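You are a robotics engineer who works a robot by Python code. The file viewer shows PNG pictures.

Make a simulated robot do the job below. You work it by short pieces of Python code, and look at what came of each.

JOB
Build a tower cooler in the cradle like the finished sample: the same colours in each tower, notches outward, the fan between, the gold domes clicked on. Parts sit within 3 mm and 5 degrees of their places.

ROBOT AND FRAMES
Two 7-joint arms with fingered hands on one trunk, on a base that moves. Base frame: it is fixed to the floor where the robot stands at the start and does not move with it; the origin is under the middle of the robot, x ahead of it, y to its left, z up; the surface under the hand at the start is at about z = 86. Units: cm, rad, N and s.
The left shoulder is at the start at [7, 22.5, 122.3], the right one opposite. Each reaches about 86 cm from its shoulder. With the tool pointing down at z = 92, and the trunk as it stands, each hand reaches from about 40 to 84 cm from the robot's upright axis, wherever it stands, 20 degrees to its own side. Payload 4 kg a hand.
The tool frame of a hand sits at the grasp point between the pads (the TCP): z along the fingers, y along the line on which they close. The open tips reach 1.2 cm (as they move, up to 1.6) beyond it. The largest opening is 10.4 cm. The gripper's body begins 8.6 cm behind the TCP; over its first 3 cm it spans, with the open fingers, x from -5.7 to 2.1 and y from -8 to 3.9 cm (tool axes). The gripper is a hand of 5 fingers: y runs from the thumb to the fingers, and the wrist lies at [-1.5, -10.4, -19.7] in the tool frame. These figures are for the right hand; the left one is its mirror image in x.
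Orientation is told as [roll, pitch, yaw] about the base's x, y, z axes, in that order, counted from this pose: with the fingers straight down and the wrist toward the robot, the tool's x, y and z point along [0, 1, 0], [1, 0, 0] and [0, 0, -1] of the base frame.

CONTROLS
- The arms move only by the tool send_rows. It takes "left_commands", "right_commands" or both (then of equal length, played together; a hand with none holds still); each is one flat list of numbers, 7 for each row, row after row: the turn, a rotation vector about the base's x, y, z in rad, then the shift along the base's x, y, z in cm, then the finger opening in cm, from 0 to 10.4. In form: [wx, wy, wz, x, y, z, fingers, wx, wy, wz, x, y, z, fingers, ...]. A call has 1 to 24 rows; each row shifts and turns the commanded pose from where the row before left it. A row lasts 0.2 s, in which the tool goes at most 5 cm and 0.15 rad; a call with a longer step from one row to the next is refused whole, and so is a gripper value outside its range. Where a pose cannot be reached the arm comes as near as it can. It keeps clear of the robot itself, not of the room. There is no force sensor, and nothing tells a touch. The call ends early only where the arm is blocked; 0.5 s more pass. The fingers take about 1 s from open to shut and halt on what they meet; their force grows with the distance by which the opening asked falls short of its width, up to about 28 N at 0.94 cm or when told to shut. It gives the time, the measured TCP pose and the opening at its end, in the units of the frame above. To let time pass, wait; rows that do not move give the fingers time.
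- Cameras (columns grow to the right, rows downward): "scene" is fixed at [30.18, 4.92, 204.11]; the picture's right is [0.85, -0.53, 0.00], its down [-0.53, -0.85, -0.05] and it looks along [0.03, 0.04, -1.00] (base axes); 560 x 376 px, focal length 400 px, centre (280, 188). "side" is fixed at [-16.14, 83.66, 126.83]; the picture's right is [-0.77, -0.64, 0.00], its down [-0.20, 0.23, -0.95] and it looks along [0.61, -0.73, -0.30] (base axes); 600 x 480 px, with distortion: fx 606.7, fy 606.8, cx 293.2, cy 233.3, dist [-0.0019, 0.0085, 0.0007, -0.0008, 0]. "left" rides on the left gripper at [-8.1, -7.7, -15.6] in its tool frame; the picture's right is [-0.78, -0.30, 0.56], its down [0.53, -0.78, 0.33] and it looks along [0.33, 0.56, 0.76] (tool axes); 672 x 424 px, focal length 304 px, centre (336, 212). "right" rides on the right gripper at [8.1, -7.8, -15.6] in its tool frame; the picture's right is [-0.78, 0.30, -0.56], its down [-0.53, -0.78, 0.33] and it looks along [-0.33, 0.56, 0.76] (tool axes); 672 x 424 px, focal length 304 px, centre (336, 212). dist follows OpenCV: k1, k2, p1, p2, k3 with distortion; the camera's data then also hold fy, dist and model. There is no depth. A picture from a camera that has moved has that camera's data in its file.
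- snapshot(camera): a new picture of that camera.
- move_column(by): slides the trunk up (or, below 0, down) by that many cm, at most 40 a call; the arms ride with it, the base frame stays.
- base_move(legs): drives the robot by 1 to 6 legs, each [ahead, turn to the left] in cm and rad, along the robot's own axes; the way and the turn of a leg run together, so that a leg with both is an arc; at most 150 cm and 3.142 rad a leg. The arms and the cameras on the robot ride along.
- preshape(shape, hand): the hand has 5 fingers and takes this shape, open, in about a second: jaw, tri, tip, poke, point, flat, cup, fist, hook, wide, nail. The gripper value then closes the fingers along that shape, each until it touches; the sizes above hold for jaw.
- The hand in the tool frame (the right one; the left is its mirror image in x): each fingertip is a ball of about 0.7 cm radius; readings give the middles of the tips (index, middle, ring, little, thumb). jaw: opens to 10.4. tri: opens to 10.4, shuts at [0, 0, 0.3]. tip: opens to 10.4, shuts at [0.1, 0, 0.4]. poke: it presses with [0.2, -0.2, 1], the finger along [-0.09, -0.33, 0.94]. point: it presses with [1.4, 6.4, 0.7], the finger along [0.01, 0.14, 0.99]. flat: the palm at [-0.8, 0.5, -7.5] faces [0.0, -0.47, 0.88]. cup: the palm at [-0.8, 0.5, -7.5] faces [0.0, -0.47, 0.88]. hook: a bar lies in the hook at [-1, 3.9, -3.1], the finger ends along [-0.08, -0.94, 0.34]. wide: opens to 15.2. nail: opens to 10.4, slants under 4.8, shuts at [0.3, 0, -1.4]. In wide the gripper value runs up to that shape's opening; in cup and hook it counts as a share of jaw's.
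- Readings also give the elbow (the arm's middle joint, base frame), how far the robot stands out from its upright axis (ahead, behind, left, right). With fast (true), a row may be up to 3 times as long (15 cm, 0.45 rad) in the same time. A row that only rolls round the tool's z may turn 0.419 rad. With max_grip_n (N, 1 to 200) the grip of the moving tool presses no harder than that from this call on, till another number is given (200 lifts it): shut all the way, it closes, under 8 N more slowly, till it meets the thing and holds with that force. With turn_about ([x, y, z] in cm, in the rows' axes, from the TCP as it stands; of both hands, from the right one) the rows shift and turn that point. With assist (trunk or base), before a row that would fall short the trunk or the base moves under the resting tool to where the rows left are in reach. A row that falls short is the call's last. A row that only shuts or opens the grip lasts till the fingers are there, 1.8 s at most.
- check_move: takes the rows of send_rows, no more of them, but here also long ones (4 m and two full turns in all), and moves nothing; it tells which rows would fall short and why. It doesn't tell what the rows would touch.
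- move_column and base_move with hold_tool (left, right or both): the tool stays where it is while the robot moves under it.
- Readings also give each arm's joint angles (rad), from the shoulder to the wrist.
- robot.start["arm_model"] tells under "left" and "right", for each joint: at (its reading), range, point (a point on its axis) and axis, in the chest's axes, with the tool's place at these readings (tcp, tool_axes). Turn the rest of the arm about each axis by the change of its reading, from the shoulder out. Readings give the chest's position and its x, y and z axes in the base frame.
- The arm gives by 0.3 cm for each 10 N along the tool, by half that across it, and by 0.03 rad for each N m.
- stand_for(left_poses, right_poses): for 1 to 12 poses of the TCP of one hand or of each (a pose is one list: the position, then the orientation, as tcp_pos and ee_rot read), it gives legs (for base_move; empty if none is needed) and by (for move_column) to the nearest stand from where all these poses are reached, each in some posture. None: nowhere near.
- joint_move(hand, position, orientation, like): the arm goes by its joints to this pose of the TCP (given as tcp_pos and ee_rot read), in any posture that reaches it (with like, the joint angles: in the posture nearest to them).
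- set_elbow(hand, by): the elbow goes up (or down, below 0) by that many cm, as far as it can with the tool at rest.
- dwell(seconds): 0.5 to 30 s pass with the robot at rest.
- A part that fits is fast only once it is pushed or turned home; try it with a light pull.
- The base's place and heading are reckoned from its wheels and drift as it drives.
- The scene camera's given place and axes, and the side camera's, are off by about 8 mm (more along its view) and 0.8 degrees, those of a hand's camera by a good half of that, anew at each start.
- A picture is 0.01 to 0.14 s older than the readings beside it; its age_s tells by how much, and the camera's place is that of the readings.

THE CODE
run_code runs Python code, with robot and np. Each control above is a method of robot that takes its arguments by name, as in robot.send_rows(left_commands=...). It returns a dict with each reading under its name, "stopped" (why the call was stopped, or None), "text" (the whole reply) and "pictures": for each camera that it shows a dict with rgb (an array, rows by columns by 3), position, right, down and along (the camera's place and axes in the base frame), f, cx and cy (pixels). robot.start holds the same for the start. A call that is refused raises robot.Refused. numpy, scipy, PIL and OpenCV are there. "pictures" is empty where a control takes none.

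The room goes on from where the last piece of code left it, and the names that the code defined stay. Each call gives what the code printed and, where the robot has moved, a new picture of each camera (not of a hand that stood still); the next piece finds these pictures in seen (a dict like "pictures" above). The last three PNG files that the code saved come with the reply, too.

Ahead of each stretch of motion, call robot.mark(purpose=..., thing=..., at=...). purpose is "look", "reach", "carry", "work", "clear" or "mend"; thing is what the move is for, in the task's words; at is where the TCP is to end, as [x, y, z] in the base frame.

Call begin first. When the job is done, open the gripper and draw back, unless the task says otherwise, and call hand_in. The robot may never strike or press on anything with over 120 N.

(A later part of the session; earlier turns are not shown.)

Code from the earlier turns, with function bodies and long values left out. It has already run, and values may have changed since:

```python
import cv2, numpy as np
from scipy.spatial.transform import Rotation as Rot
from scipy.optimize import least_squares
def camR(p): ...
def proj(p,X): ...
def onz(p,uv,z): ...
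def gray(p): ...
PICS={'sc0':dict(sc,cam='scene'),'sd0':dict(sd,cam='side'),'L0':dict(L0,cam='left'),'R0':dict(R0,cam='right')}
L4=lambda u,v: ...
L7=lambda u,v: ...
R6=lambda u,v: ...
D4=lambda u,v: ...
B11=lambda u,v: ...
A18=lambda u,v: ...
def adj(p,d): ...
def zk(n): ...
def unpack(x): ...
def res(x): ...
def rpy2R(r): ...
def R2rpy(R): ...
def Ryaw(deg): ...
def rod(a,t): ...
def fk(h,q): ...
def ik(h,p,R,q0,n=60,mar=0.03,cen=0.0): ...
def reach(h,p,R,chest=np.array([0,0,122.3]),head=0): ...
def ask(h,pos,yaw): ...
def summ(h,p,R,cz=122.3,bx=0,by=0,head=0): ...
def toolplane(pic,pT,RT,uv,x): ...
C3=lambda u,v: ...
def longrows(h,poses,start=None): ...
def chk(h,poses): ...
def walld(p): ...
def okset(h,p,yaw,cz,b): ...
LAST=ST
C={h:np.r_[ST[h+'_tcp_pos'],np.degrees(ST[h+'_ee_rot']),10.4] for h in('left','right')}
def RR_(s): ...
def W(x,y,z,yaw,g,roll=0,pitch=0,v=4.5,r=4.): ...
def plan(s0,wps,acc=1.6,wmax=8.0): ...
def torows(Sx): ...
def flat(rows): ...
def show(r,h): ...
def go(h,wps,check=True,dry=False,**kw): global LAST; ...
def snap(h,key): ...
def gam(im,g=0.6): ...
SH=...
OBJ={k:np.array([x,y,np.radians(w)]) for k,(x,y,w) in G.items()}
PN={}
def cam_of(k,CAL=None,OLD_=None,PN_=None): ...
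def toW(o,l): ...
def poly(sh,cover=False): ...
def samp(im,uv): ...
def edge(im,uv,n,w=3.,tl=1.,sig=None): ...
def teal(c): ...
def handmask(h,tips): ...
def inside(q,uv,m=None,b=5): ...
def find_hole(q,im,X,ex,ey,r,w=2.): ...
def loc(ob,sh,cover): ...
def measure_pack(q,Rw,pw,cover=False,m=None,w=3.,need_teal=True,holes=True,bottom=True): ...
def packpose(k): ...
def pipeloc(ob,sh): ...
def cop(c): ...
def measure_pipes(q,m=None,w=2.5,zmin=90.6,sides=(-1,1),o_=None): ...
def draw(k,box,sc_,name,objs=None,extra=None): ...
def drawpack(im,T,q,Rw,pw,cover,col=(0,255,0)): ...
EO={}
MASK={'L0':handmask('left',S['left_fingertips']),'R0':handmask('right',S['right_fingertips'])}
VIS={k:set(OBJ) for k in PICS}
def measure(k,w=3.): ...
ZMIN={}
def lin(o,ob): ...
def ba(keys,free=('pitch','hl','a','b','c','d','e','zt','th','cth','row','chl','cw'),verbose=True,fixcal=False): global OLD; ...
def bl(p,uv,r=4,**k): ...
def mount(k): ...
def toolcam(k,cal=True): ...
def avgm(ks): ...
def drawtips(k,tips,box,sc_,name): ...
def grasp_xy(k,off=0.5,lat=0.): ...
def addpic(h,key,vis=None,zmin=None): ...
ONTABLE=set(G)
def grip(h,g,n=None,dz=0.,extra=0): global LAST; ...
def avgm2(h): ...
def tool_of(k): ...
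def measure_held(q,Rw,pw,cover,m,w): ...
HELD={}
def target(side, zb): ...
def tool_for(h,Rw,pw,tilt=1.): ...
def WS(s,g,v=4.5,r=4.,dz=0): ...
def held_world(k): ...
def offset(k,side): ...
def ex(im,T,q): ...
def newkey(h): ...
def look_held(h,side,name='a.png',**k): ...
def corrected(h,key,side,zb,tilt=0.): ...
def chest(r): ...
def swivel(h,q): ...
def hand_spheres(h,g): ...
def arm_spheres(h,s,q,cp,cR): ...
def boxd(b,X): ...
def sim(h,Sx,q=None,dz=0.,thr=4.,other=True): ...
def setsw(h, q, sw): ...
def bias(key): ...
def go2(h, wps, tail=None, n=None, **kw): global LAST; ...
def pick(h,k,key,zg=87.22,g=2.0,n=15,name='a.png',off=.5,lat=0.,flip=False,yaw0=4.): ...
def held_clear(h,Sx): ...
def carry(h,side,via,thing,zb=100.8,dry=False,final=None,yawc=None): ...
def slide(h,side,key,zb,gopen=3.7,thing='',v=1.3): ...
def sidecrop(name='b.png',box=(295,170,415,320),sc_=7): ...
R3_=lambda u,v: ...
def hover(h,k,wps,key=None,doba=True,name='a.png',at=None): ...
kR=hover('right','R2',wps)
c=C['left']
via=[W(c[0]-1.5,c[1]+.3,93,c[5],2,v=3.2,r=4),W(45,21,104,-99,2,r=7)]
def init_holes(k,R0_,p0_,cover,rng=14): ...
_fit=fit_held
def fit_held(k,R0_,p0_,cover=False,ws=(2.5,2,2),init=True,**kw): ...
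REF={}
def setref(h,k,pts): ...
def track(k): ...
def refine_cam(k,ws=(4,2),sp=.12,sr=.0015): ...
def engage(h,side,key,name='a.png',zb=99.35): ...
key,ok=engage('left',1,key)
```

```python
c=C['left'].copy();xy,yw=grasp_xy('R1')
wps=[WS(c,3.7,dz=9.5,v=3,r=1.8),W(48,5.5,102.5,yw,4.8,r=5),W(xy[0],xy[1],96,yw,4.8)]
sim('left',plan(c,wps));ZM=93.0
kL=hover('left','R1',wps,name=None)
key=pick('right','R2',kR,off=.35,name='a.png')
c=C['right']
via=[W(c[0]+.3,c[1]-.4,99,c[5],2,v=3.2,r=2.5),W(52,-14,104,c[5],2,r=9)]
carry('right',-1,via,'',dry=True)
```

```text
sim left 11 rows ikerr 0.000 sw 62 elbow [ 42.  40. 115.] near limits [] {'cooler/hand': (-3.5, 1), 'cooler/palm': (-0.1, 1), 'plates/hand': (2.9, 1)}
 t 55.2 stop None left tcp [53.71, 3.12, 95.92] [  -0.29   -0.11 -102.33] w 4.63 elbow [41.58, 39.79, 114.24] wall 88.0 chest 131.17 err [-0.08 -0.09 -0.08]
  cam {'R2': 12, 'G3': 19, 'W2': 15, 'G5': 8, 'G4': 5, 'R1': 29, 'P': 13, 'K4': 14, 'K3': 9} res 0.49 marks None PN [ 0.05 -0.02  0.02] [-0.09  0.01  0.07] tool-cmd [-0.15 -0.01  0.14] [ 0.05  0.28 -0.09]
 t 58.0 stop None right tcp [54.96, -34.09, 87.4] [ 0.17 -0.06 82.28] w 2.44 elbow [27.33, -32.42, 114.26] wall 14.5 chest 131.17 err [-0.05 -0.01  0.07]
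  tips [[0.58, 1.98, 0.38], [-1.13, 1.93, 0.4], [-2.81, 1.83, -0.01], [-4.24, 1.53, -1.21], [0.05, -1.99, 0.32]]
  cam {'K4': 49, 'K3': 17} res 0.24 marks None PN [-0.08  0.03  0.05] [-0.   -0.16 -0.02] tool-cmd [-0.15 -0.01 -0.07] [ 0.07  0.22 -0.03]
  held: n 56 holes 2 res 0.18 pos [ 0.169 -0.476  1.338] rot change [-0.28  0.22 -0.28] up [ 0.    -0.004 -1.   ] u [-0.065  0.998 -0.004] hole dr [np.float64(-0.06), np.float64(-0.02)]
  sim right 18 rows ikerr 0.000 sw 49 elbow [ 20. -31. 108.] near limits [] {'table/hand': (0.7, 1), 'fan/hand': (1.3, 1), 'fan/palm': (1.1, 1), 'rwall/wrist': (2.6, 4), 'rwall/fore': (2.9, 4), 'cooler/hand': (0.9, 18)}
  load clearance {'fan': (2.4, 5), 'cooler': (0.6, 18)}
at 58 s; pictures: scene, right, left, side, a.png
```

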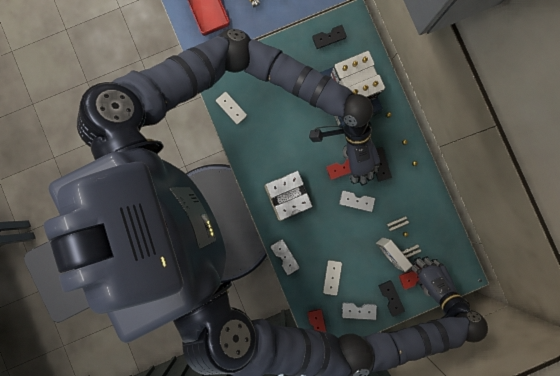

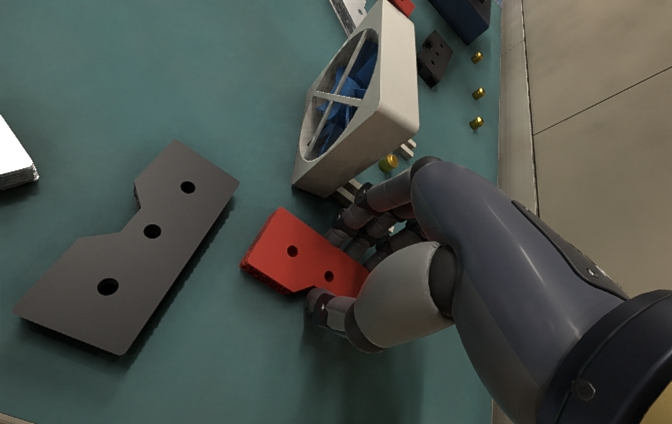

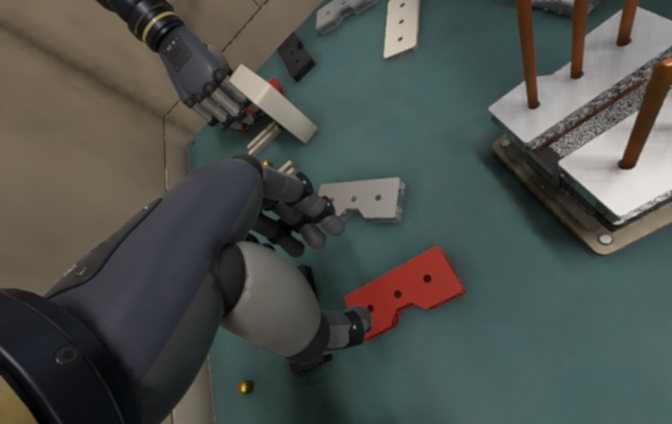

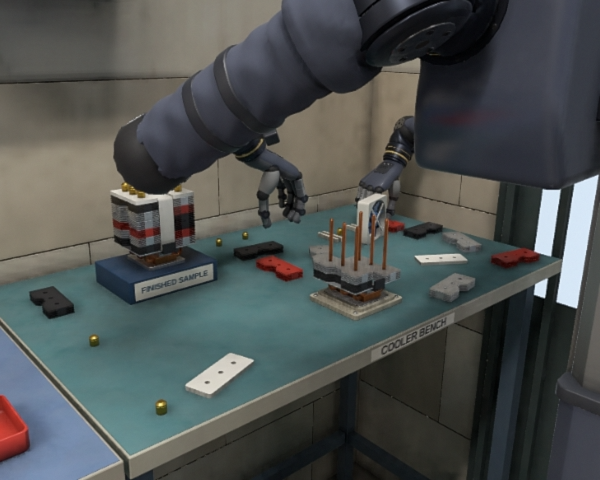

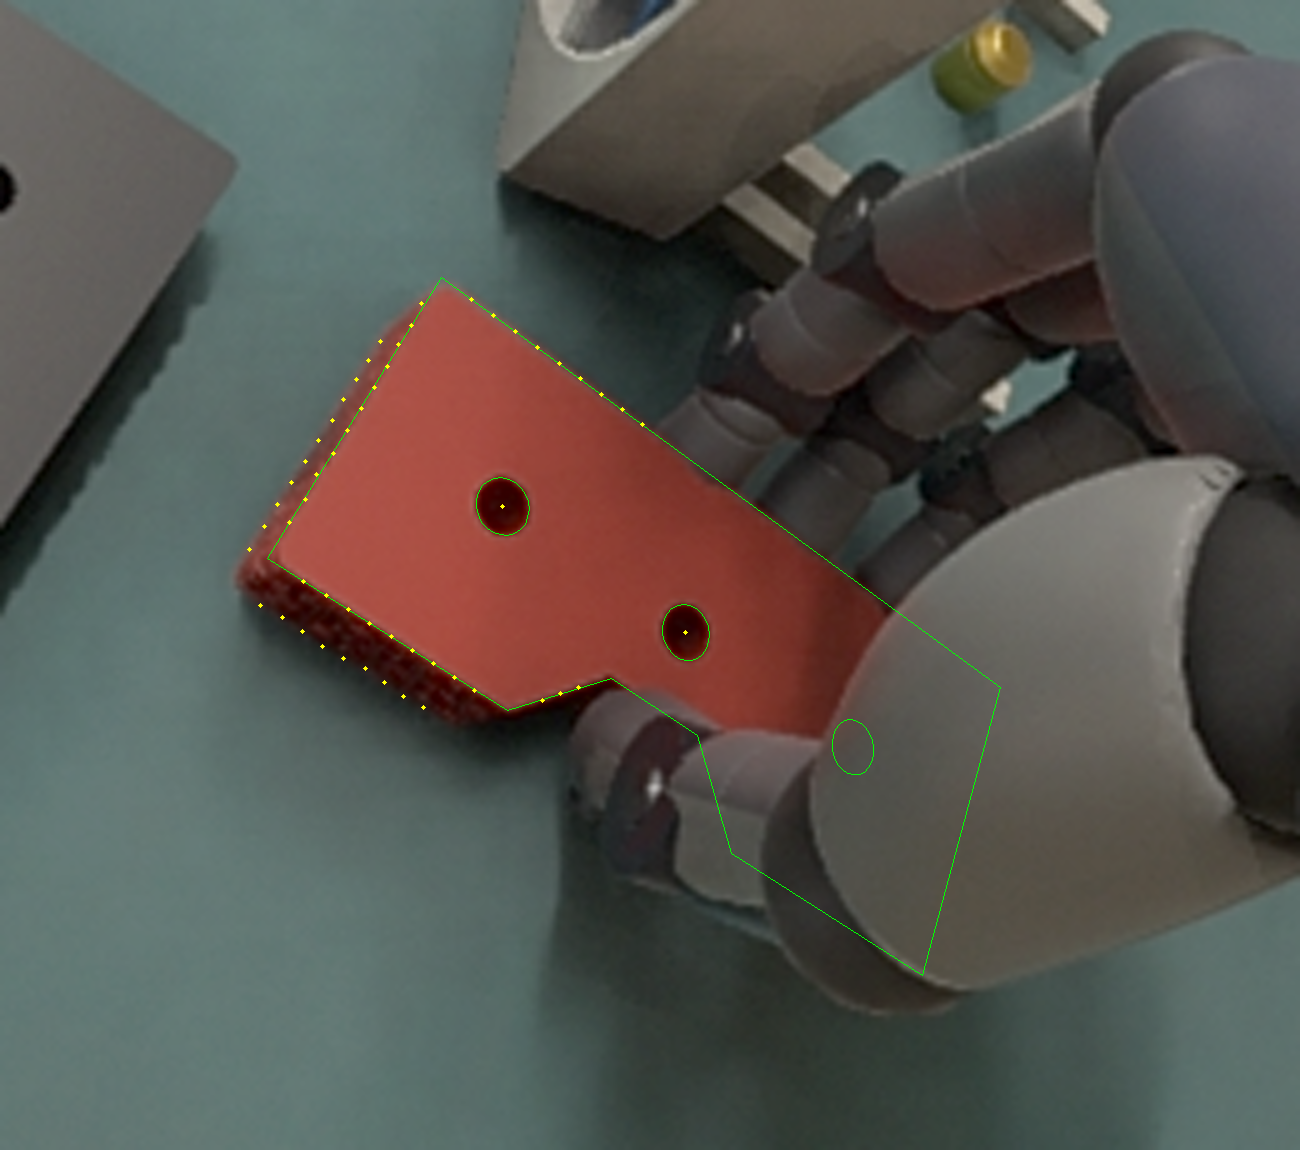

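```python
def place(h,side,via,thing,zb,gopen=3.7,**kw):
    carry(h,side,via,thing,final=zb+1.3,**kw)
    key,(d,e)=look_held(h,side,name='c.png',sz=.1)
    if np.linalg.norm(d[:2])>.7 or np.degrees(np.linalg.norm(e[:2]))>2.5: print('CHECK before engaging');return key,False
    key,ok=engage(h,side,key)
    if ok: slide(h,side,key,zb,thing=thing,gopen=gopen)
    sidecrop();return key,ok
key,ok=place('right',-1,via,'red fin pack, right tower layer 2',92.4)
```

```text
sim right 18 rows ikerr 0.000 sw 49 elbow [ 20. -31. 108.] near limits [] {'table/hand': (0.7, 1), 'fan/hand': (1.3, 1), 'fan/palm': (1.1, 1), 'rwall/wrist': (2.6, 4), 'rwall/fore': (2.9, 4), 'cooler/hand': (0.9, 18)}
  load clearance {'fan': (2.4, 5), 'cooler': (0.6, 18)}
 t 62.1 stop None right tcp [35.38, 2.45, 102.54] [ 0.06  0.11 84.34] w 2.29 elbow [20.83, -31.37, 108.68] wall 14.5 chest 131.18 err [0.21 0.05 0.32]
  cam {'G3': 12, 'W1': 23, 'G4': 21, 'R1': 12, 'P': 18, 'K3': 8} res 0.63 marks None PN [-0.03 -0.08  0.05] [-0.15  0.03 -0.01] tool-cmd [0.16 0.15 0.13] [-0.17 -0.01  0.04]
  held: n 55 holes 2 res 0.35 pos [ 0.013 -0.496  1.407] rot change [ 1.25 -1.54 -0.01] up [ 0.027  0.018 -0.999] u [-0.038  0.999  0.016] hole dr [np.float64(-0.06), np.float64(-0.01)]
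  need shift [-0.269 -0.015] turn [ 1.35  1.42 -1.58] bottom z 100.94
 t 63.7 stop None right tcp [35.1, 2.38, 100.68] [ 0.06  0.06 82.91] w 2.32 elbow [19.63, -31.64, 108.0] wall 14.1 chest 131.18 err [ 0.19 -0.    0.05]
  cam {'G3': 12, 'W1': 23, 'G4': 17, 'R1': 13, 'P': 12, 'K3': 9} res 0.32 marks None PN [-0.12 -0.09  0.1 ] [-0.03  0.06 -0.02] tool-cmd [ 0.11  0.02 -0.  ] [-0.09 -0.01  0.21]
  held: n 54 holes 2 res 0.24 pos [ 0.053 -0.481  1.424] rot change [-0.15  0.36  0.38] up [ 0.021  0.015 -1.   ] u [-0.045  0.999  0.014] hole dr [np.float64(0.06), np.float64(-0.01)]
  need shift [0.093 0.108] turn [1.09 1.07 0.21] bottom z 99.20
  engaged True
 t 65.6 stop None right tcp [35.06, 2.28, 93.98] [ 0.06  0.06 82.91] w 2.24 elbow [16.23, -31.52, 106.64] wall 13.7 chest 131.26 err [ 0.15 -0.1   0.15]
 t 66.8 stop None right tcp [35.04, 2.26, 94.0] [ 0.06  0.06 82.91] w 3.64 elbow [16.23, -31.52, 106.64] wall 13.7 chest 131.26 err [ 0.13 -0.12  0.17]
  tips [[0.64, 2.58, 0.44], [-1.12, 2.55, 0.4], [-2.83, 2.62, 0.01], [-4.32, 2.76, -1.17], [-0.03, -2.72, 0.34]]
at 67 s; pictures: scene, right, side, c.png, a.png, b.png
```

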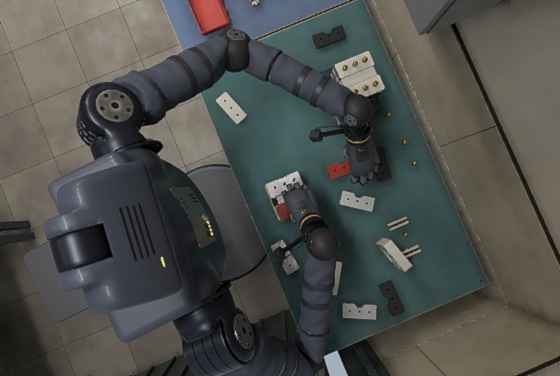

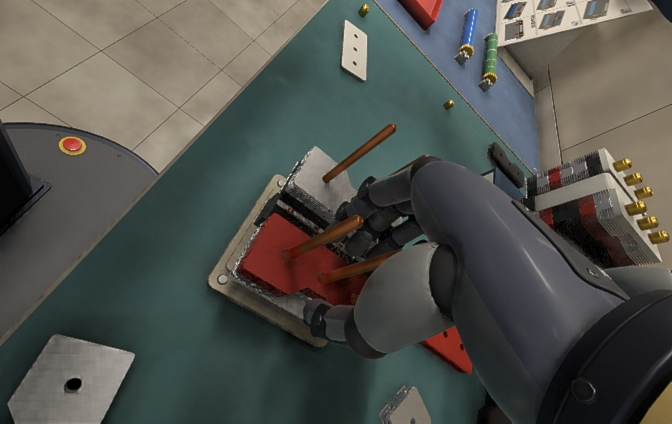

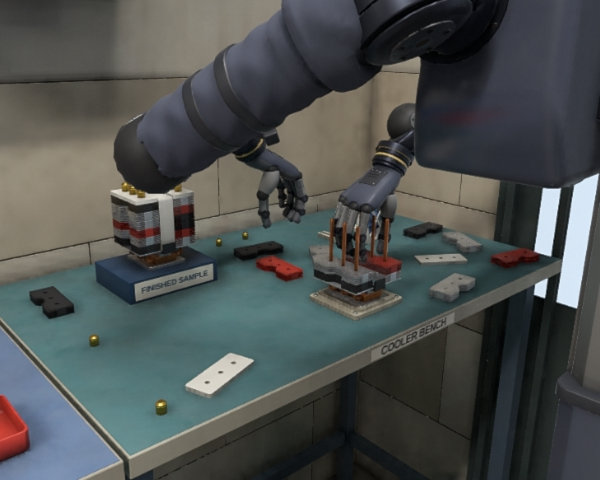

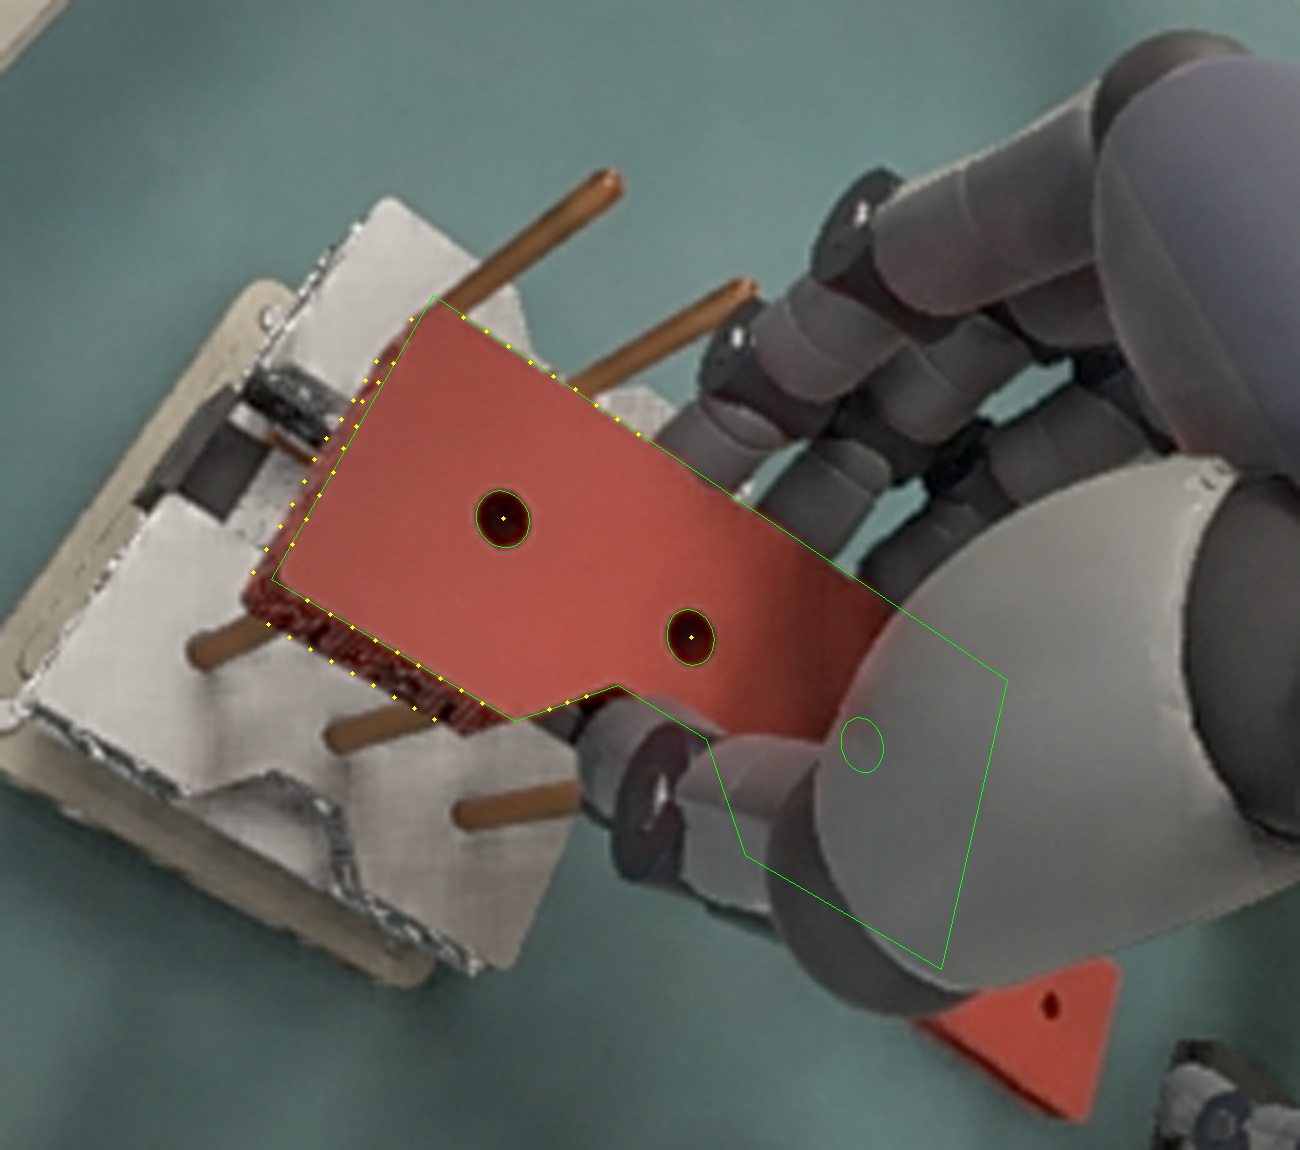

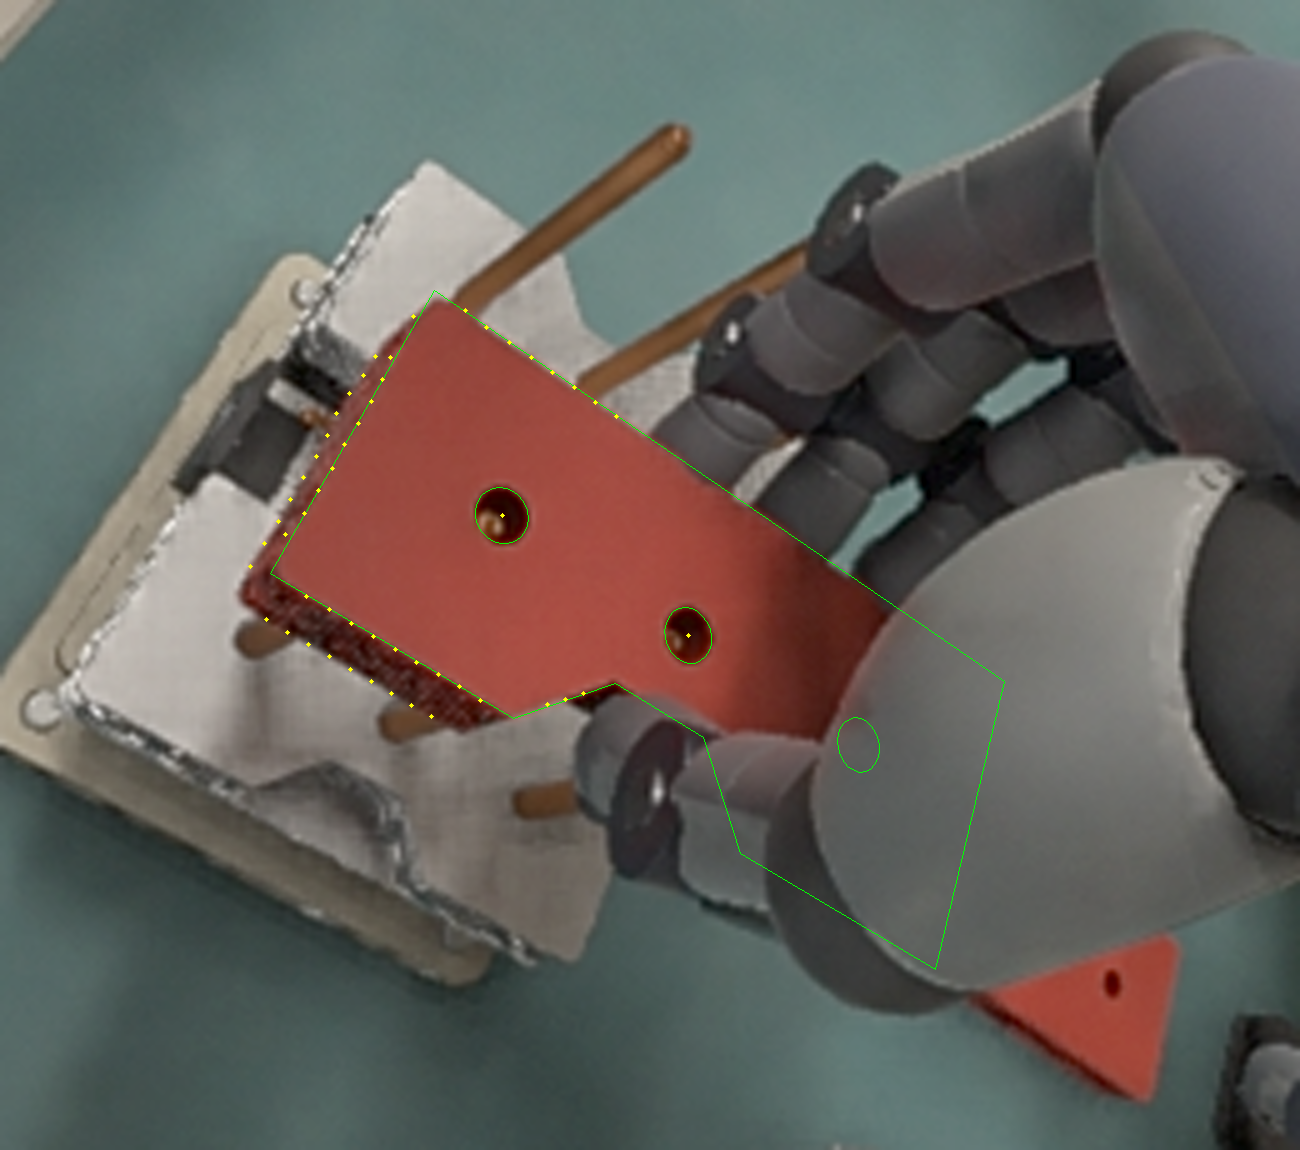

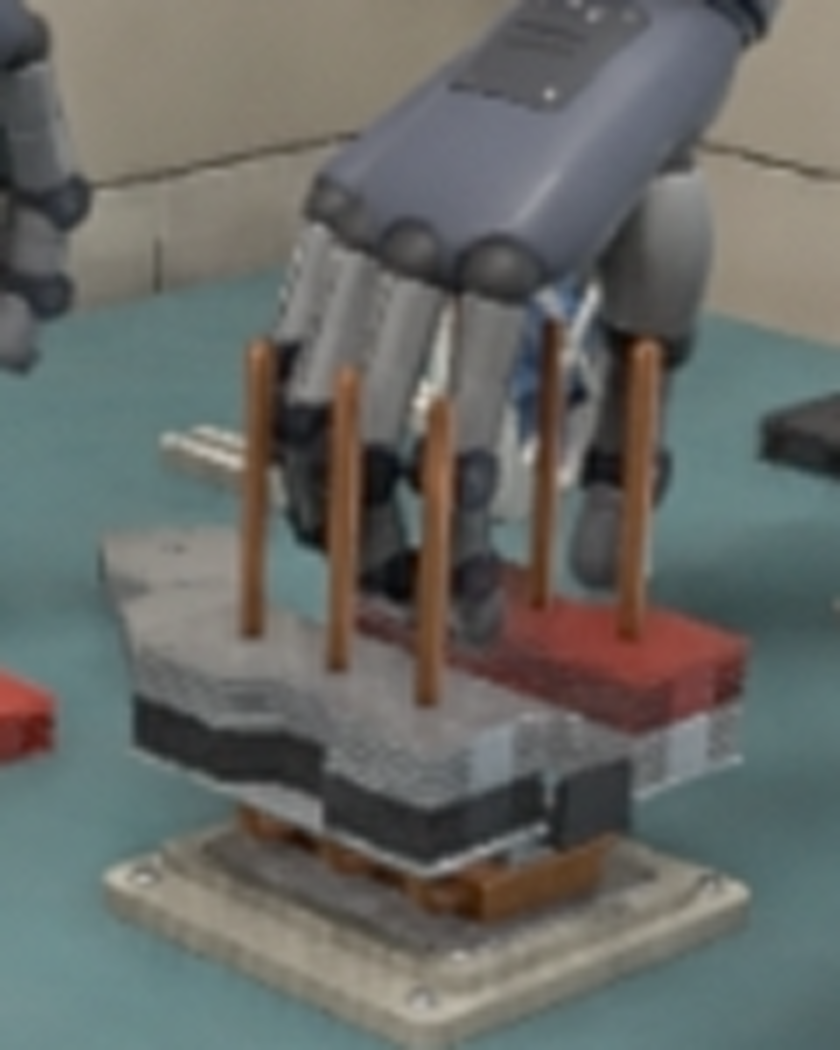

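```python
def side_pipes(pic=None,ref='sd1'):
    p=pic or robot.snapshot(camera='side')['pictures']['side'];PICS['tmp']=dict(p,cam='side');q=cam_of('tmp');ob=measure_pipes(q,None,2,zmin=ZM)
    out={}
    for o in ob:
        X=toW(OBJ['P'],pipeloc(o,SH))[0];out.setdefault(o[1],[]).append((o[4][0]-proj(q,X)[0][0])*((X-q['position'])@q['along'])/q['f'])
    return {k:(len(v),round(float(np.median(v)),3)) for k,v in out.items()}
print(side_pipes(PICS['sd1']));print(side_pipes(PICS['sd5']));print(side_pipes())
k0,pts=REF['right'];q=cam_of(key);q0=cam_of(k0);print(key,np.linalg.norm(q['position']-q0['position']),np.degrees(Rot.from_matrix(camR(q)@camR(q0).T).magnitude()))
print([proj(q,X)[0] for uv,X,r in pts],[uv for uv,X,r in pts],[k for k in PICS])
```

```text
{(-1, -1): (6, -0.03), (-1, 0): (7, -0.011), (-1, 1): (7, -0.017), (1, -1): (9, -0.006), (1, 0): (8, -0.025), (1, 1): (4, 0.045)}
{(-1, -1): (6, -0.052), (-1, 0): (6, -0.004), (-1, 1): (7, -0.017), (1, -1): (9, -0.001), (1, 0): (9, -0.02), (1, 1): (5, 0.044)}
{(-1, 0): (6, 0.045), (-1, 1): (7, 0.039), (1, -1): (7, 0.094), (1, 0): (8, 0.101), (1, 1): (7, 0.102)}
R23 1.50854959837469 2.0566879909506843
[array([329.051, 176.402]), array([356.812, 198.249]), array([199.599, 291.559]), array([191.457, 293.9  ]), array([287.565, 343.941]), array([328.956,  10.621]), array([ 73.239, 158.536])] [array([318.5, 185. ]), array([345. , 206.5]), array([193., 292.]), array([185., 294.]), array([277., 346.]), array([331.5,  23. ]), array([ 80., 159.])] ['sc0', 'sd0', 'L0', 'R0', 'sc1', 'sd1', 'L1', 'R1', 'L2', 'L3', 'L4', 'L5', 'sd5', 'L11', 'sd6', 'L12', 'L13', 'L6', 'R2', 'R14', 'R3', 'R15', 'R16', 'L17', 'L18', 'L19', 'L20', 'R21', 'R22', 'R23', 'tmp']
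at 67 s; pictures: none, as the robot has not moved
```

```python
P_REF=OBJ['P'].copy();QREF={h:cam_of(REF[h][0]) for h in REF}
def track(k,dbg=False):
    h=PICS[k]['cam'];out=[]
    if h not in REF: return out
    k0,pts=REF[h];q=cam_of(k);q0=QREF[h]
    if np.linalg.norm(q['position']-q0['position'])>4.5 or np.degrees(Rot.from_matrix(camR(q)@camR(q0).T).magnitude())>9: return out
    im=cv2.GaussianBlur(q['rgb'].astype(np.float32),(0,0),.8);im0=cv2.GaussianBlur(q0['rgb'].astype(np.float32),(0,0),.8)
    for uv,X,r in pts:
        onP=X[2]>99;l=np.r_[(rod([0,0,1.],-P_REF[2])@(X-np.r_[P_REF[:2],0]))] if onP else X
        u1=proj(q,toW(OBJ['P'],l)[0] if onP else X)[0]
        if not inside(q,u1,None,r+5):continue
        A=np.array([proj(q,onz(q0,uv+d,X[2]))[0]-proj(q,X)[0] for d in([1,0],[0,1])]).T
        yy,xx=np.mgrid[-r:r+1,-r:r+1];d=np.stack([xx,yy],-1).astype(float);T=samp(im0,uv+d);T=T-T.mean((0,1));T/=np.linalg.norm(T)
        def ncc(s): P_=samp(im,u1+s+d@A.T);P_=P_-P_.mean((0,1));return(P_*T).sum()/np.linalg.norm(P_)
        s=np.zeros(2)
        for st,n in((1.,4),(.33,3),(.1,3)):
            cs=[s+st*np.array([a,b]) for a in range(-n,n+1) for b in range(-n,n+1)];v=[ncc(c_) for c_ in cs];s=cs[int(np.argmax(v))]
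        if dbg: print(uv,s,max(v))
        if max(v)>.92: out+=[(onP,l,u1+s,np.array(n),.2) for n in([1.,0],[0,1.])]
    return out
def refine_cam(k,ws=(4,2),sp=.12,sr=.0015,moveP=None):
    PN[k]=PN.get(k,np.zeros(6));tr=[];P0_=OBJ['P'].copy();dP=np.zeros(3);sdk=PICS[k].get('side')
    for w in ws:
        measure(k,w);tr=track(k);r=[(o=='P',lin(o,ob)[0] if o=='P' else toW(OBJ[o],lin(o,ob)[0])[0])+tuple(ob[4:7]) for o,v in EO[k].items() for ob in v]+tr
        if not r: break
        onP,X,uv,n,sg=[np.array(c) for c in zip(*r)];so=[]
        if sdk: qs=cam_of(sdk);so=measure_pipes(qs,None,2,zmin=ZMIN[k])
        if so: Ls=np.array([pipeloc(o,SH) for o in so]);us,ns=np.array([o[4] for o in so]),np.array([o[5] for o in so])
        def rr(d):
            Xw=np.where(onP[:,None],toW(P0_+d[6:],X),X);a=((proj(cam_of(k,PN_={k:d[:6]}),Xw)-uv)*n).sum(1)/sg
            return np.r_[((proj(qs,toW(P0_+d[6:],Ls))-us)*ns).sum(1)/.45,a] if so else a
        x=np.r_[PN[k],dP]
        for it in range(3):
            wt=.7/np.sqrt(1+(rr(x)/(w*.7 if it else w*2))**2)
            x=least_squares(lambda d:np.r_[rr(d)*wt,d[:3]/sr,d[3:6]/sp,d[6:]/[.07,.07,.006]],x).x
        PN[k]=x[:6];dP=x[6:];OBJ['P']=P0_+dP
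    RT,pT=tool_of(k)
    print('  cam',{o:len(v) for o,v in EO[k].items()},'res %.2f'%(np.median(np.abs(rr(x))) if r else -1),'marks',(rr(x)[-len(tr):]*.2).round(1) if tr else None,'PN',np.degrees(PN[k][:3]).round(2),PN[k][3:].round(2),'tool-cmd',(pT-PICS[k]['cmd'][:3]).round(2),np.degrees(Rot.from_matrix(RT@RR_(PICS[k]['cmd']).T).as_rotvec()).round(2),'P-ref',((OBJ['P']-P_REF)*[1,1,57.3]).round(2))
    return RT,pT
def addpic(h,key,vis=None,zmin=None):
    snap(h,key);MASK[key]=handmask(h,LAST[h+'_fingertips']);VIS[key]=set(ONTABLE)|{'P'} if vis is None else set(vis)
    ZMIN[key]=zmin or ZM;snap('side','s'+key);PICS[key]['side']='s'+key
track('R22',True);print()
c=C['right'].copy();xy,yw=grasp_xy('K4');print(xy,yw)
for via in [W(44,-12,103,50,4.8,r=8),W(48,-14,103,60,4.8,r=8)]:
    wps=[WS(c,3.7,dz=9.5,v=3,r=1.8),via,W(xy[0],xy[1],97,yw,4.8)]
    q=sim('right',plan(c,wps),thr=5);sim('right',plan(wps[-1][0],[W(*xy,87.2,yw,4.8)]),q=q,thr=5)
```

```text
[318.5 185. ] [0.   0.23] 0.76109225
[345.  206.5] [2.43 1.1 ] 0.74623764
[193. 292.] [-0.23 -0.9 ] 0.7780224
[185. 294.] [ 0.  -2.1] 0.82991374
[277. 346.] [-0.13  0.9 ] 0.884058
[331.5  23. ] [0.33 0.1 ] 0.86034817
[ 80. 159.] [-0.9  0. ] 0.9252351

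[ 45.513 -35.891] -8.66589550389159
  sim right 18 rows ikerr 0.001 sw 70 elbow [  4. -39. 115.] near limits [] {'cooler/hand': (-3.2, 1), 'cooler/palm': (0.1, 1), 'plates/hand': (3.1, 1), 'rwall/elbow': (-2.5, 14), 'rwall/fore': (-0.5, 15), 'fan/hand': (3.2, 15), 'rwall/upper': (5.0, 14)}
  sim right 5 rows ikerr 0.000 sw 69 elbow [  4. -36. 111.] near limits [] {'rwall/fore': (-0.3, 1), 'rwall/elbow': (-1.5, 1), 'table/hand': (0.1, 5)}
  sim right 19 rows ikerr 0.001 sw 71 elbow [  4. -39. 116.] near limits [] {'cooler/hand': (-3.2, 1), 'cooler/palm': (0.1, 1), 'plates/hand': (3.1, 1), 'rwall/elbow': (-2.6, 16), 'rwall/fore': (-0.9, 16), 'fan/hand': (2.8, 16), 'rwall/upper': (4.9, 16)}
  sim right 5 rows ikerr 0.000 sw 70 elbow [  4. -36. 111.] near limits [] {'rwall/fore': (-0.5, 1), 'rwall/elbow': (-1.8, 1), 'table/hand': (0.1, 5)}
at 67 s; pictures: none, as the robot has not moved
```

```python
import inspect
OBJ['P']=P_REF.copy()
for h in REF:
    k0,pts=REF[h];refine_cam.__defaults__;QREF[h]=cam_of(k0);REF[h]=(k0,[(uv,onz(QREF[h],uv,X[2]),r) for uv,X,r in pts])
track('R22',True);track('L17',True)
up=WS(c,3.7,dz=9.5,v=3,r=1.8)
q=sim('right',plan(c,[up]))
cp,cR=chest(LAST)
for sw in(30,20,10):
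    q1=setsw('right',q,sw);print(sw,fk('right',q1)[2][3]@cR.T+cp,q1)
    wps=[W(46,-14,103,50,4.8,r=8),W(xy[0],xy[1],95,yw,4.8)]
    q2=sim('right',plan(up[0],wps),q=q1,thr=6);sim('right',plan(wps[-1][0],[W(*xy,87.2,yw,4.8)]),q=q2,thr=6)
```

```text
[318.5 185. ] [-0.2  0.1] 0.90185434
[345.  206.5] [0.33 0.1 ] 0.8750291
[193. 292.] [ 0.   -0.23] 0.979257
[185. 294.] [ 0.1  -0.23] 0.9964685
[277. 346.] [0.  0.1] 0.966958
[331.5  23. ] [0.1  0.34] 0.86619484
[ 80. 159.] [0.   0.23] 0.9922917
  sim right 5 rows ikerr 0.000 sw 49 elbow [ 21. -32. 108.] near limits [] {'cooler/hand': (-3.2, 1), 'cooler/palm': (0.1, 1), 'plates/hand': (3.1, 1)}
30 [ 18.193 -24.436 102.646] [ 0.278  0.435 -0.445  2.4    1.1   -1.772 -0.441]
  sim right 16 rows ikerr 0.001 sw 34 elbow [  7. -28. 103.] near limits [] {'cooler/hand': (1.9, 3), 'fan/hand': (2.1, 13)}
  sim right 5 rows ikerr 0.001 sw 34 elbow [  6. -25. 102.] near limits [] {'table/hand': (0.1, 5), 'fan/palm': (5.6, 4)}
20 [ 17.151 -19.994 100.586] [ 0.214  0.291 -0.348  2.4    1.026 -1.916 -0.524]
  sim right 16 rows ikerr 0.001 sw 22 elbow [ 10. -24. 101.] near limits [] {'cooler/hand': (1.9, 3), 'fan/hand': (2.1, 13)}
  sim right 5 rows ikerr 0.001 sw 22 elbow [  8. -22. 100.] near limits [] {'table/hand': (0.1, 5), 'fan/palm': (5.6, 4)}
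10 [ 16.298 -15.063  99.265] [ 0.164  0.137 -0.261  2.4    0.931 -2.058 -0.628]
  sim right 16 rows ikerr 0.001 sw 15 elbow [ 11. -22. 100.] near limits [6] {'cooler/hand': (1.9, 3), 'fan/hand': (2.1, 13)}
  sim right 5 rows ikerr 0.001 sw 15 elbow [ 10. -19.  99.] near limits [] {'table/hand': (0.1, 5), 'fan/palm': (5.6, 4)}
at 67 s; pictures: none, as the robot has not moved
```

```python
_src_thr=.85
def track(k,dbg=False):
    h=PICS[k]['cam'];out=[]
    if h not in REF: return out
    k0,pts=REF[h];q=cam_of(k);q0=QREF[h]
    if np.linalg.norm(q['position']-q0['position'])>4.5 or np.degrees(Rot.from_matrix(camR(q)@camR(q0).T).magnitude())>9: return out
    im=cv2.GaussianBlur(q['rgb'].astype(np.float32),(0,0),.8);im0=cv2.GaussianBlur(q0['rgb'].astype(np.float32),(0,0),.8)
    for uv,X,r in pts:
        onP=X[2]>99;l=np.r_[(rod([0,0,1.],-P_REF[2])@(X-np.r_[P_REF[:2],0]))] if onP else X
        u1=proj(q,toW(OBJ['P'],l)[0] if onP else X)[0]
        if not inside(q,u1,None,r+5):continue
        A=np.array([proj(q,onz(q0,uv+d,X[2]))[0]-proj(q,onz(q0,uv,X[2]))[0] for d in([1,0],[0,1])]).T
        yy,xx=np.mgrid[-r:r+1,-r:r+1];d=np.stack([xx,yy],-1).astype(float);T=samp(im0,uv+d);T=T-T.mean((0,1));T/=np.linalg.norm(T)
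        def ncc(s): P_=samp(im,u1+s+d@A.T);P_=P_-P_.mean((0,1));return(P_*T).sum()/np.linalg.norm(P_)
        s=np.zeros(2)
        for st,n in((1.,4),(.33,3),(.1,3)):
            cs=[s+st*np.array([a,b]) for a in range(-n,n+1) for b in range(-n,n+1)];v=[ncc(c_) for c_ in cs];s=cs[int(np.argmax(v))]
        if dbg: print(uv,s,max(v))
        if max(v)>.86: out+=[(onP,l,u1+s,np.array(n),.2 if max(v)>.95 else .35) for n in([1.,0],[0,1.])]
    return out
def elbow(h,by):
    global LAST
    r=robot.set_elbow(hand=h,by=by);LAST=r;show(r,h);print('  swivel %.0f'%swivel(h,r[h+'_joint angles']));return r
go('right',[up])
robot.mark(purpose='reach',thing='black fin pack',at=[*map(float,xy),87.2])
elbow('right',-4.5)
wps=[W(43,-15,103,48,4.8,r=8),W(xy[0],xy[1],95,yw,4.8)]
sim('right',plan(C['right'],wps),thr=6)
```

```text
t 68.2 stop None right tcp [34.95, 2.14, 103.44] [ 0.06  0.06 82.91] w 3.69 elbow [20.86, -31.99, 109.0] wall 13.9 chest 131.26 err [ 0.04 -0.24  0.11]
 t 69.0 stop None right tcp [34.92, 2.19, 103.41] [ 0.17 -0.17 82.91] w 3.68 elbow [19.32, -27.12, 104.31] wall 18.5 chest 131.24 err [ 0.01 -0.19  0.08]
  swivel 37
  sim right 16 rows ikerr 0.001 sw 43 elbow [  6. -31. 106.] near limits [] {'cooler/hand': (2.0, 3), 'rwall/elbow': (4.3, 9), 'fan/hand': (2.8, 13), 'rwall/fore': (5.9, 10)}
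at 69 s; pictures: scene, right, side
```

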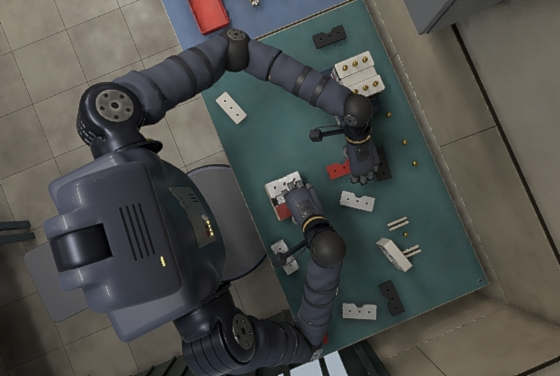

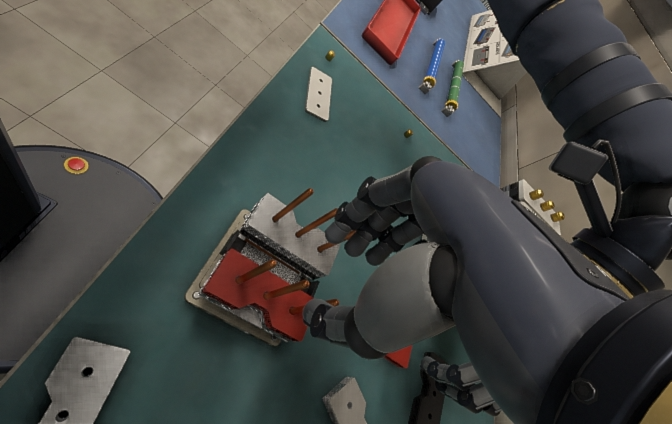

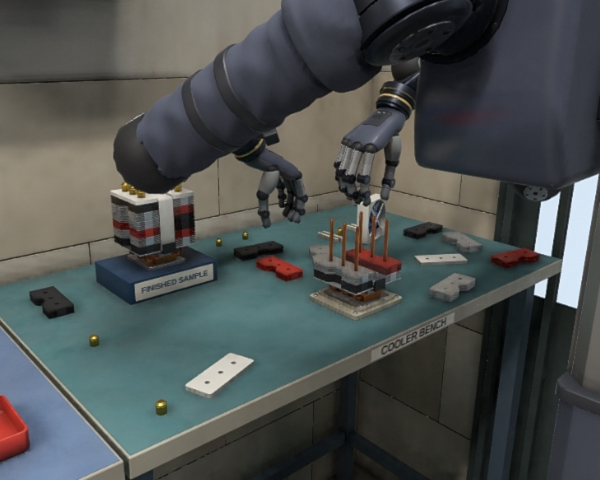

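```python
wps=[W(47,-14,103,48,4.8,r=8),W(xy[0],xy[1],96,yw,4.8)]
sim('right',plan(C['right'],wps),thr=6)
kR=hover('right','K4',wps,doba=False,name=None);print(swivel('right',LAST['right_joint angles']))
key=pick('left','R1',kL,name='a.png')
c=C['left']
via=[W(c[0]-1,c[1]+.3,95,c[5],2,v=3.5,r=4),W(48,6,104.5,c[5],2,r=5)]
carry('left',1,via,'',dry=True)
```

```text
sim right 16 rows ikerr 0.001 sw 43 elbow [  6. -31. 106.] near limits [] {'cooler/hand': (1.9, 3), 'other/hand': (5.9, 4), 'rwall/elbow': (5.0, 11), 'fan/hand': (2.4, 13)}
 t 72.6 stop None right tcp [45.74, -35.7, 96.17] [ 0.23  0.   -8.37] w 4.77 elbow [6.38, -31.22, 105.76] wall 12.5 chest 131.24 err [0.23 0.19 0.17]
  cam {'G5': 15, 'K4': 32} res 0.24 marks None PN [0.01 0.01 0.02] [-0.06  0.07 -0.02] tool-cmd [0.2  0.09 0.05] [ 0.3  -0.06  0.18] P-ref [-0.05 -0.03  0.07]
42.40287394543461
 t 75.3 stop None left tcp [54.0, 3.34, 87.13] [  -0.11    0.06 -102.39] w 2.54 elbow [40.09, 38.55, 110.94] wall 86.6 chest 131.15 err [0.06 0.13 0.05]
  tips [[-0.69, 2.07, 0.39], [1.13, 1.94, 0.35], [2.83, 1.82, -0.01], [4.27, 1.9, -1.18], [-0.18, -1.91, 0.4]]
  cam {'G3': 24, 'K4': 11, 'K3': 10} res 0.31 marks None PN [-0.05  0.09  0.13] [-0.1   0.02  0.05] tool-cmd [-0.04  0.15  0.14] [-0.05  0.12 -0.14] P-ref [-0.05 -0.04  0.12]
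  held: n 50 holes 2 res 0.23 pos [-0.144 -0.441  1.327] rot change [-0.48  0.41  1.09] up [-0.009 -0.007 -1.   ] u [ 0.088  0.996 -0.008] hole dr [np.float64(-0.28), np.float64(-0.24)]
  sim left 12 rows ikerr 0.000 sw 64 elbow [ 39.  48. 114.] near limits [] {'table/hand': (0.4, 1), 'sample/wrist': (2.3, 1), 'sample/fore': (2.5, 1), 'cooler/hand': (0.7, 12)}
  load clearance {'cooler': (0.6, 12)}
at 75 s; pictures: scene, right, left, side, a.png
```

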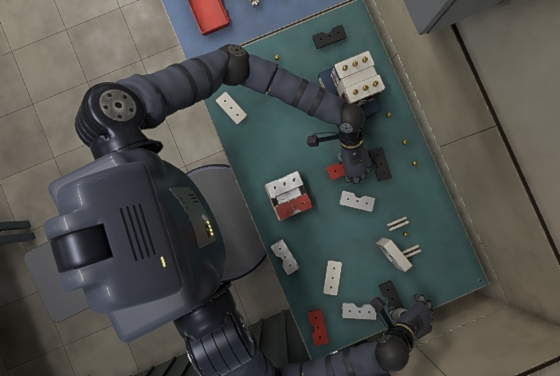

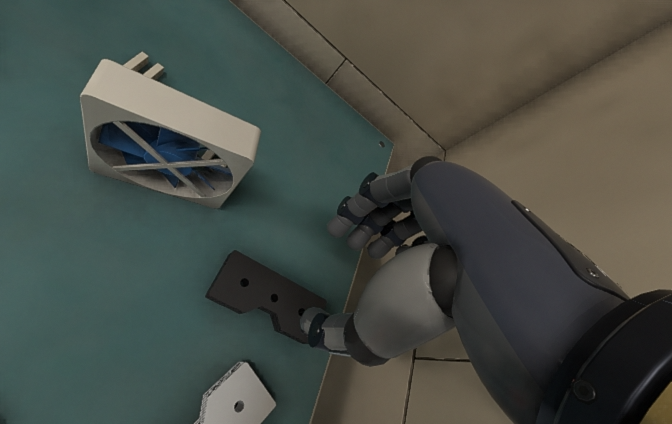

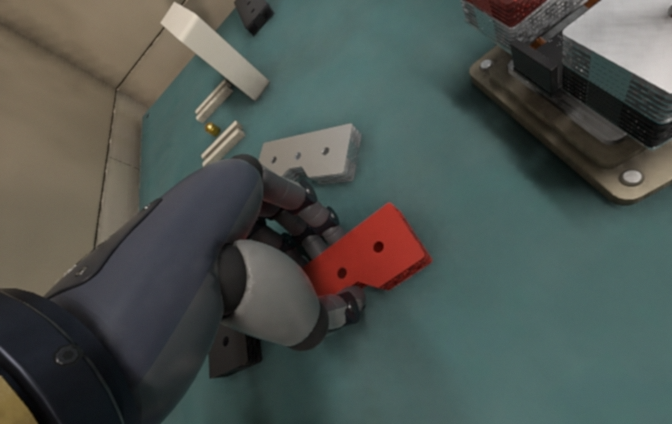

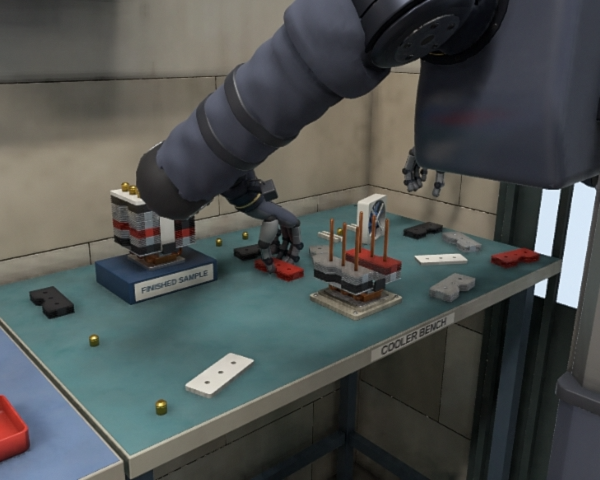

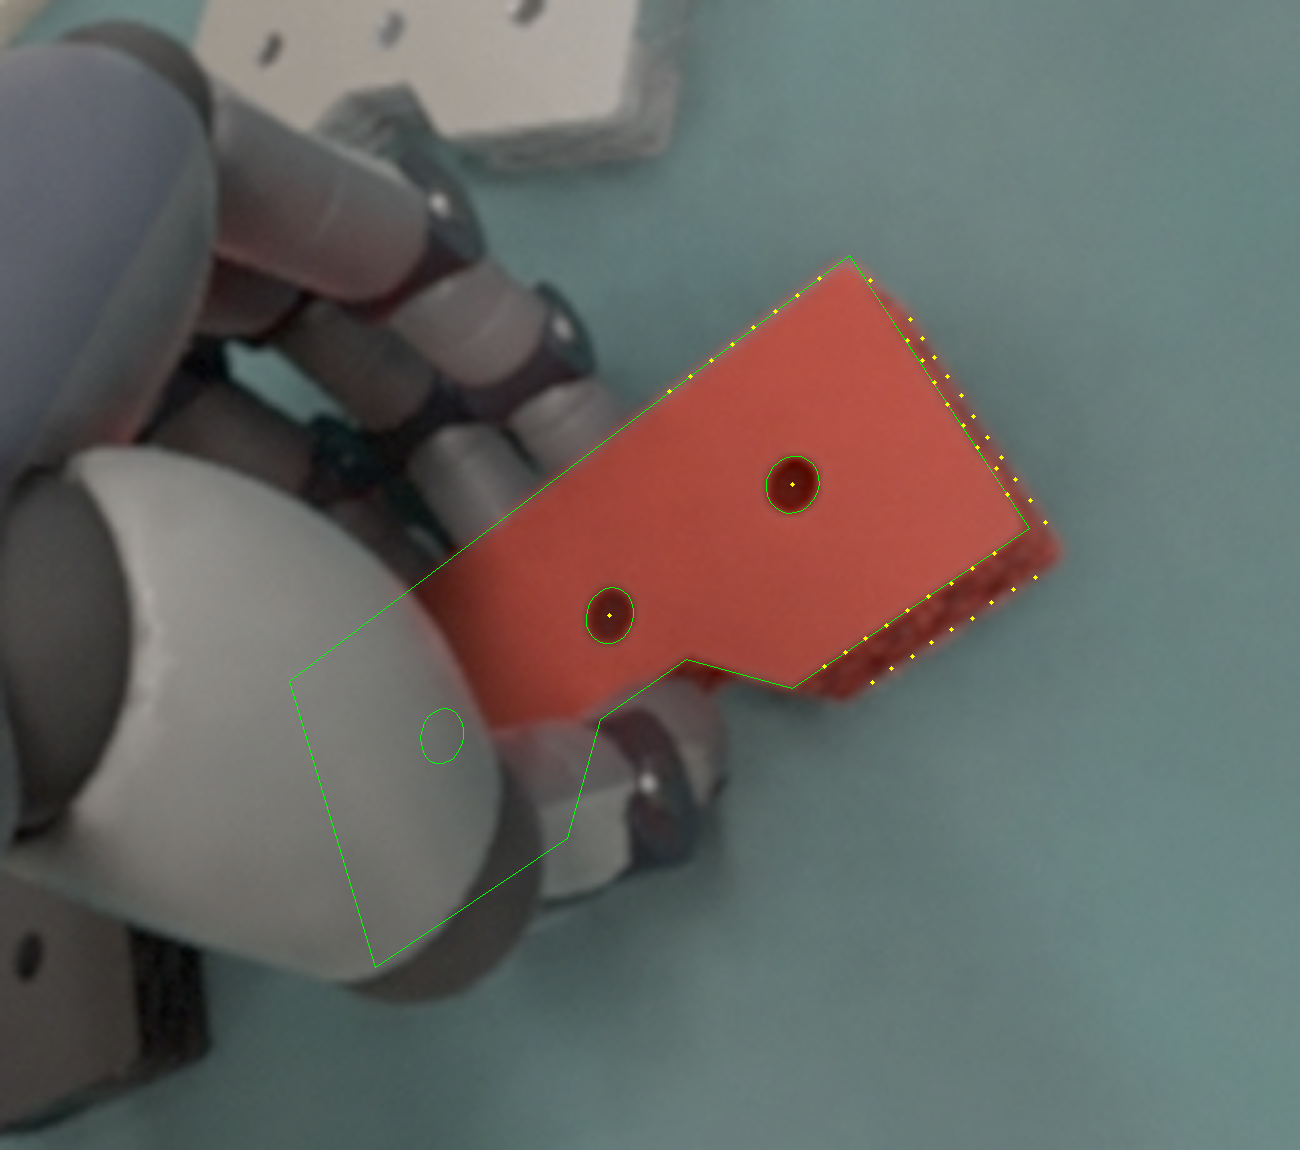

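```python
key,ok=place('left',1,via,'red fin pack, left tower layer 3',93.0)
```

```text
sim left 12 rows ikerr 0.000 sw 64 elbow [ 39.  48. 114.] near limits [] {'table/hand': (0.4, 1), 'sample/wrist': (2.3, 1), 'sample/fore': (2.5, 1), 'cooler/hand': (0.7, 12)}
  load clearance {'cooler': (0.6, 12)}
 t 78.0 stop None left tcp [36.33, 8.34, 102.2] [   0.23    0.23 -103.99] w 2.46 elbow [38.9, 48.34, 114.48] wall 96.1 chest 131.15 err [0.02 0.22 0.15]
  cam {'W2': 23, 'G5': 17, 'G4': 29, 'R3': 17, 'P': 10, 'K4': 9, 'K3': 19} res 0.37 marks [-0.  -0.3  0.4  0.   0.  -0.   0.2  0.  -0.2 -0.1] PN [0.02 0.01 0.04] [-0.02  0.13  0.01] tool-cmd [-0.09  0.26  0.08] [ 0.14 -0.17  0.36] P-ref [-0.05 -0.04  0.01]
  held: n 51 holes 2 res 0.23 pos [-0.085 -0.461  1.347] rot change [-0.09  0.47  0.68] up [-0.017 -0.009 -1.   ] u [ 0.069  0.998 -0.01 ] hole dr [np.float64(-0.32), np.float64(-0.3)]
  need shift [-0.19  -0.124] turn [0.57 0.99 0.67] bottom z 100.78
 t 79.1 stop None left tcp [36.1, 8.07, 100.53] [   0.11    0.11 -103.48] w 2.56 elbow [38.3, 48.47, 113.96] wall 96.1 chest 131.15 err [-0.03  0.07 -0.09]
  cam {'W2': 16, 'G5': 17, 'G4': 30, 'R3': 16, 'P': 5, 'K4': 9, 'K3': 16} res 0.35 marks [ 0.1  0.   0.  -0.  -0.1 -0.1  0.2  0.1 -0.2 -0.1] PN [0.04 0.02 0.01] [-0.03  0.02 -0.09] tool-cmd [-0.16  0.19 -0.03] [ 0.06 -0.14  0.18] P-ref [-0.04 -0.05  0.08]
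  held: n 54 holes 2 res 0.33 pos [-0.042 -0.485  1.326] rot change [-0.08 -0.02  0.7 ] up [-0.016 -0.01  -1.   ] u [ 0.057  0.998 -0.011] hole dr [np.float64(-0.28), np.float64(-0.3)]
  need shift [0.025 0.042] turn [0.72 0.91 0.94] bottom z 99.26
  engaged True
 t 81.1 stop None left tcp [36.12, 8.05, 94.39] [   0.23    0.11 -103.59] w 2.47 elbow [36.25, 48.74, 111.41] wall 96.1 chest 131.15 err [-0.01  0.05  0.03]
 t 82.5 stop None left tcp [36.13, 8.04, 94.38] [   0.23    0.11 -103.48] w 3.58 elbow [36.25, 48.74, 111.41] wall 96.1 chest 131.15 err [0.   0.04 0.02]
  tips [[-0.48, 2.55, 0.37], [1.03, 2.55, 0.44], [2.66, 2.52, 0.08], [4.31, 2.76, -1.17], [-0.04, -2.61, 0.3]]
at 83 s; pictures: scene, left, side, c.png, a.png, b.png
```

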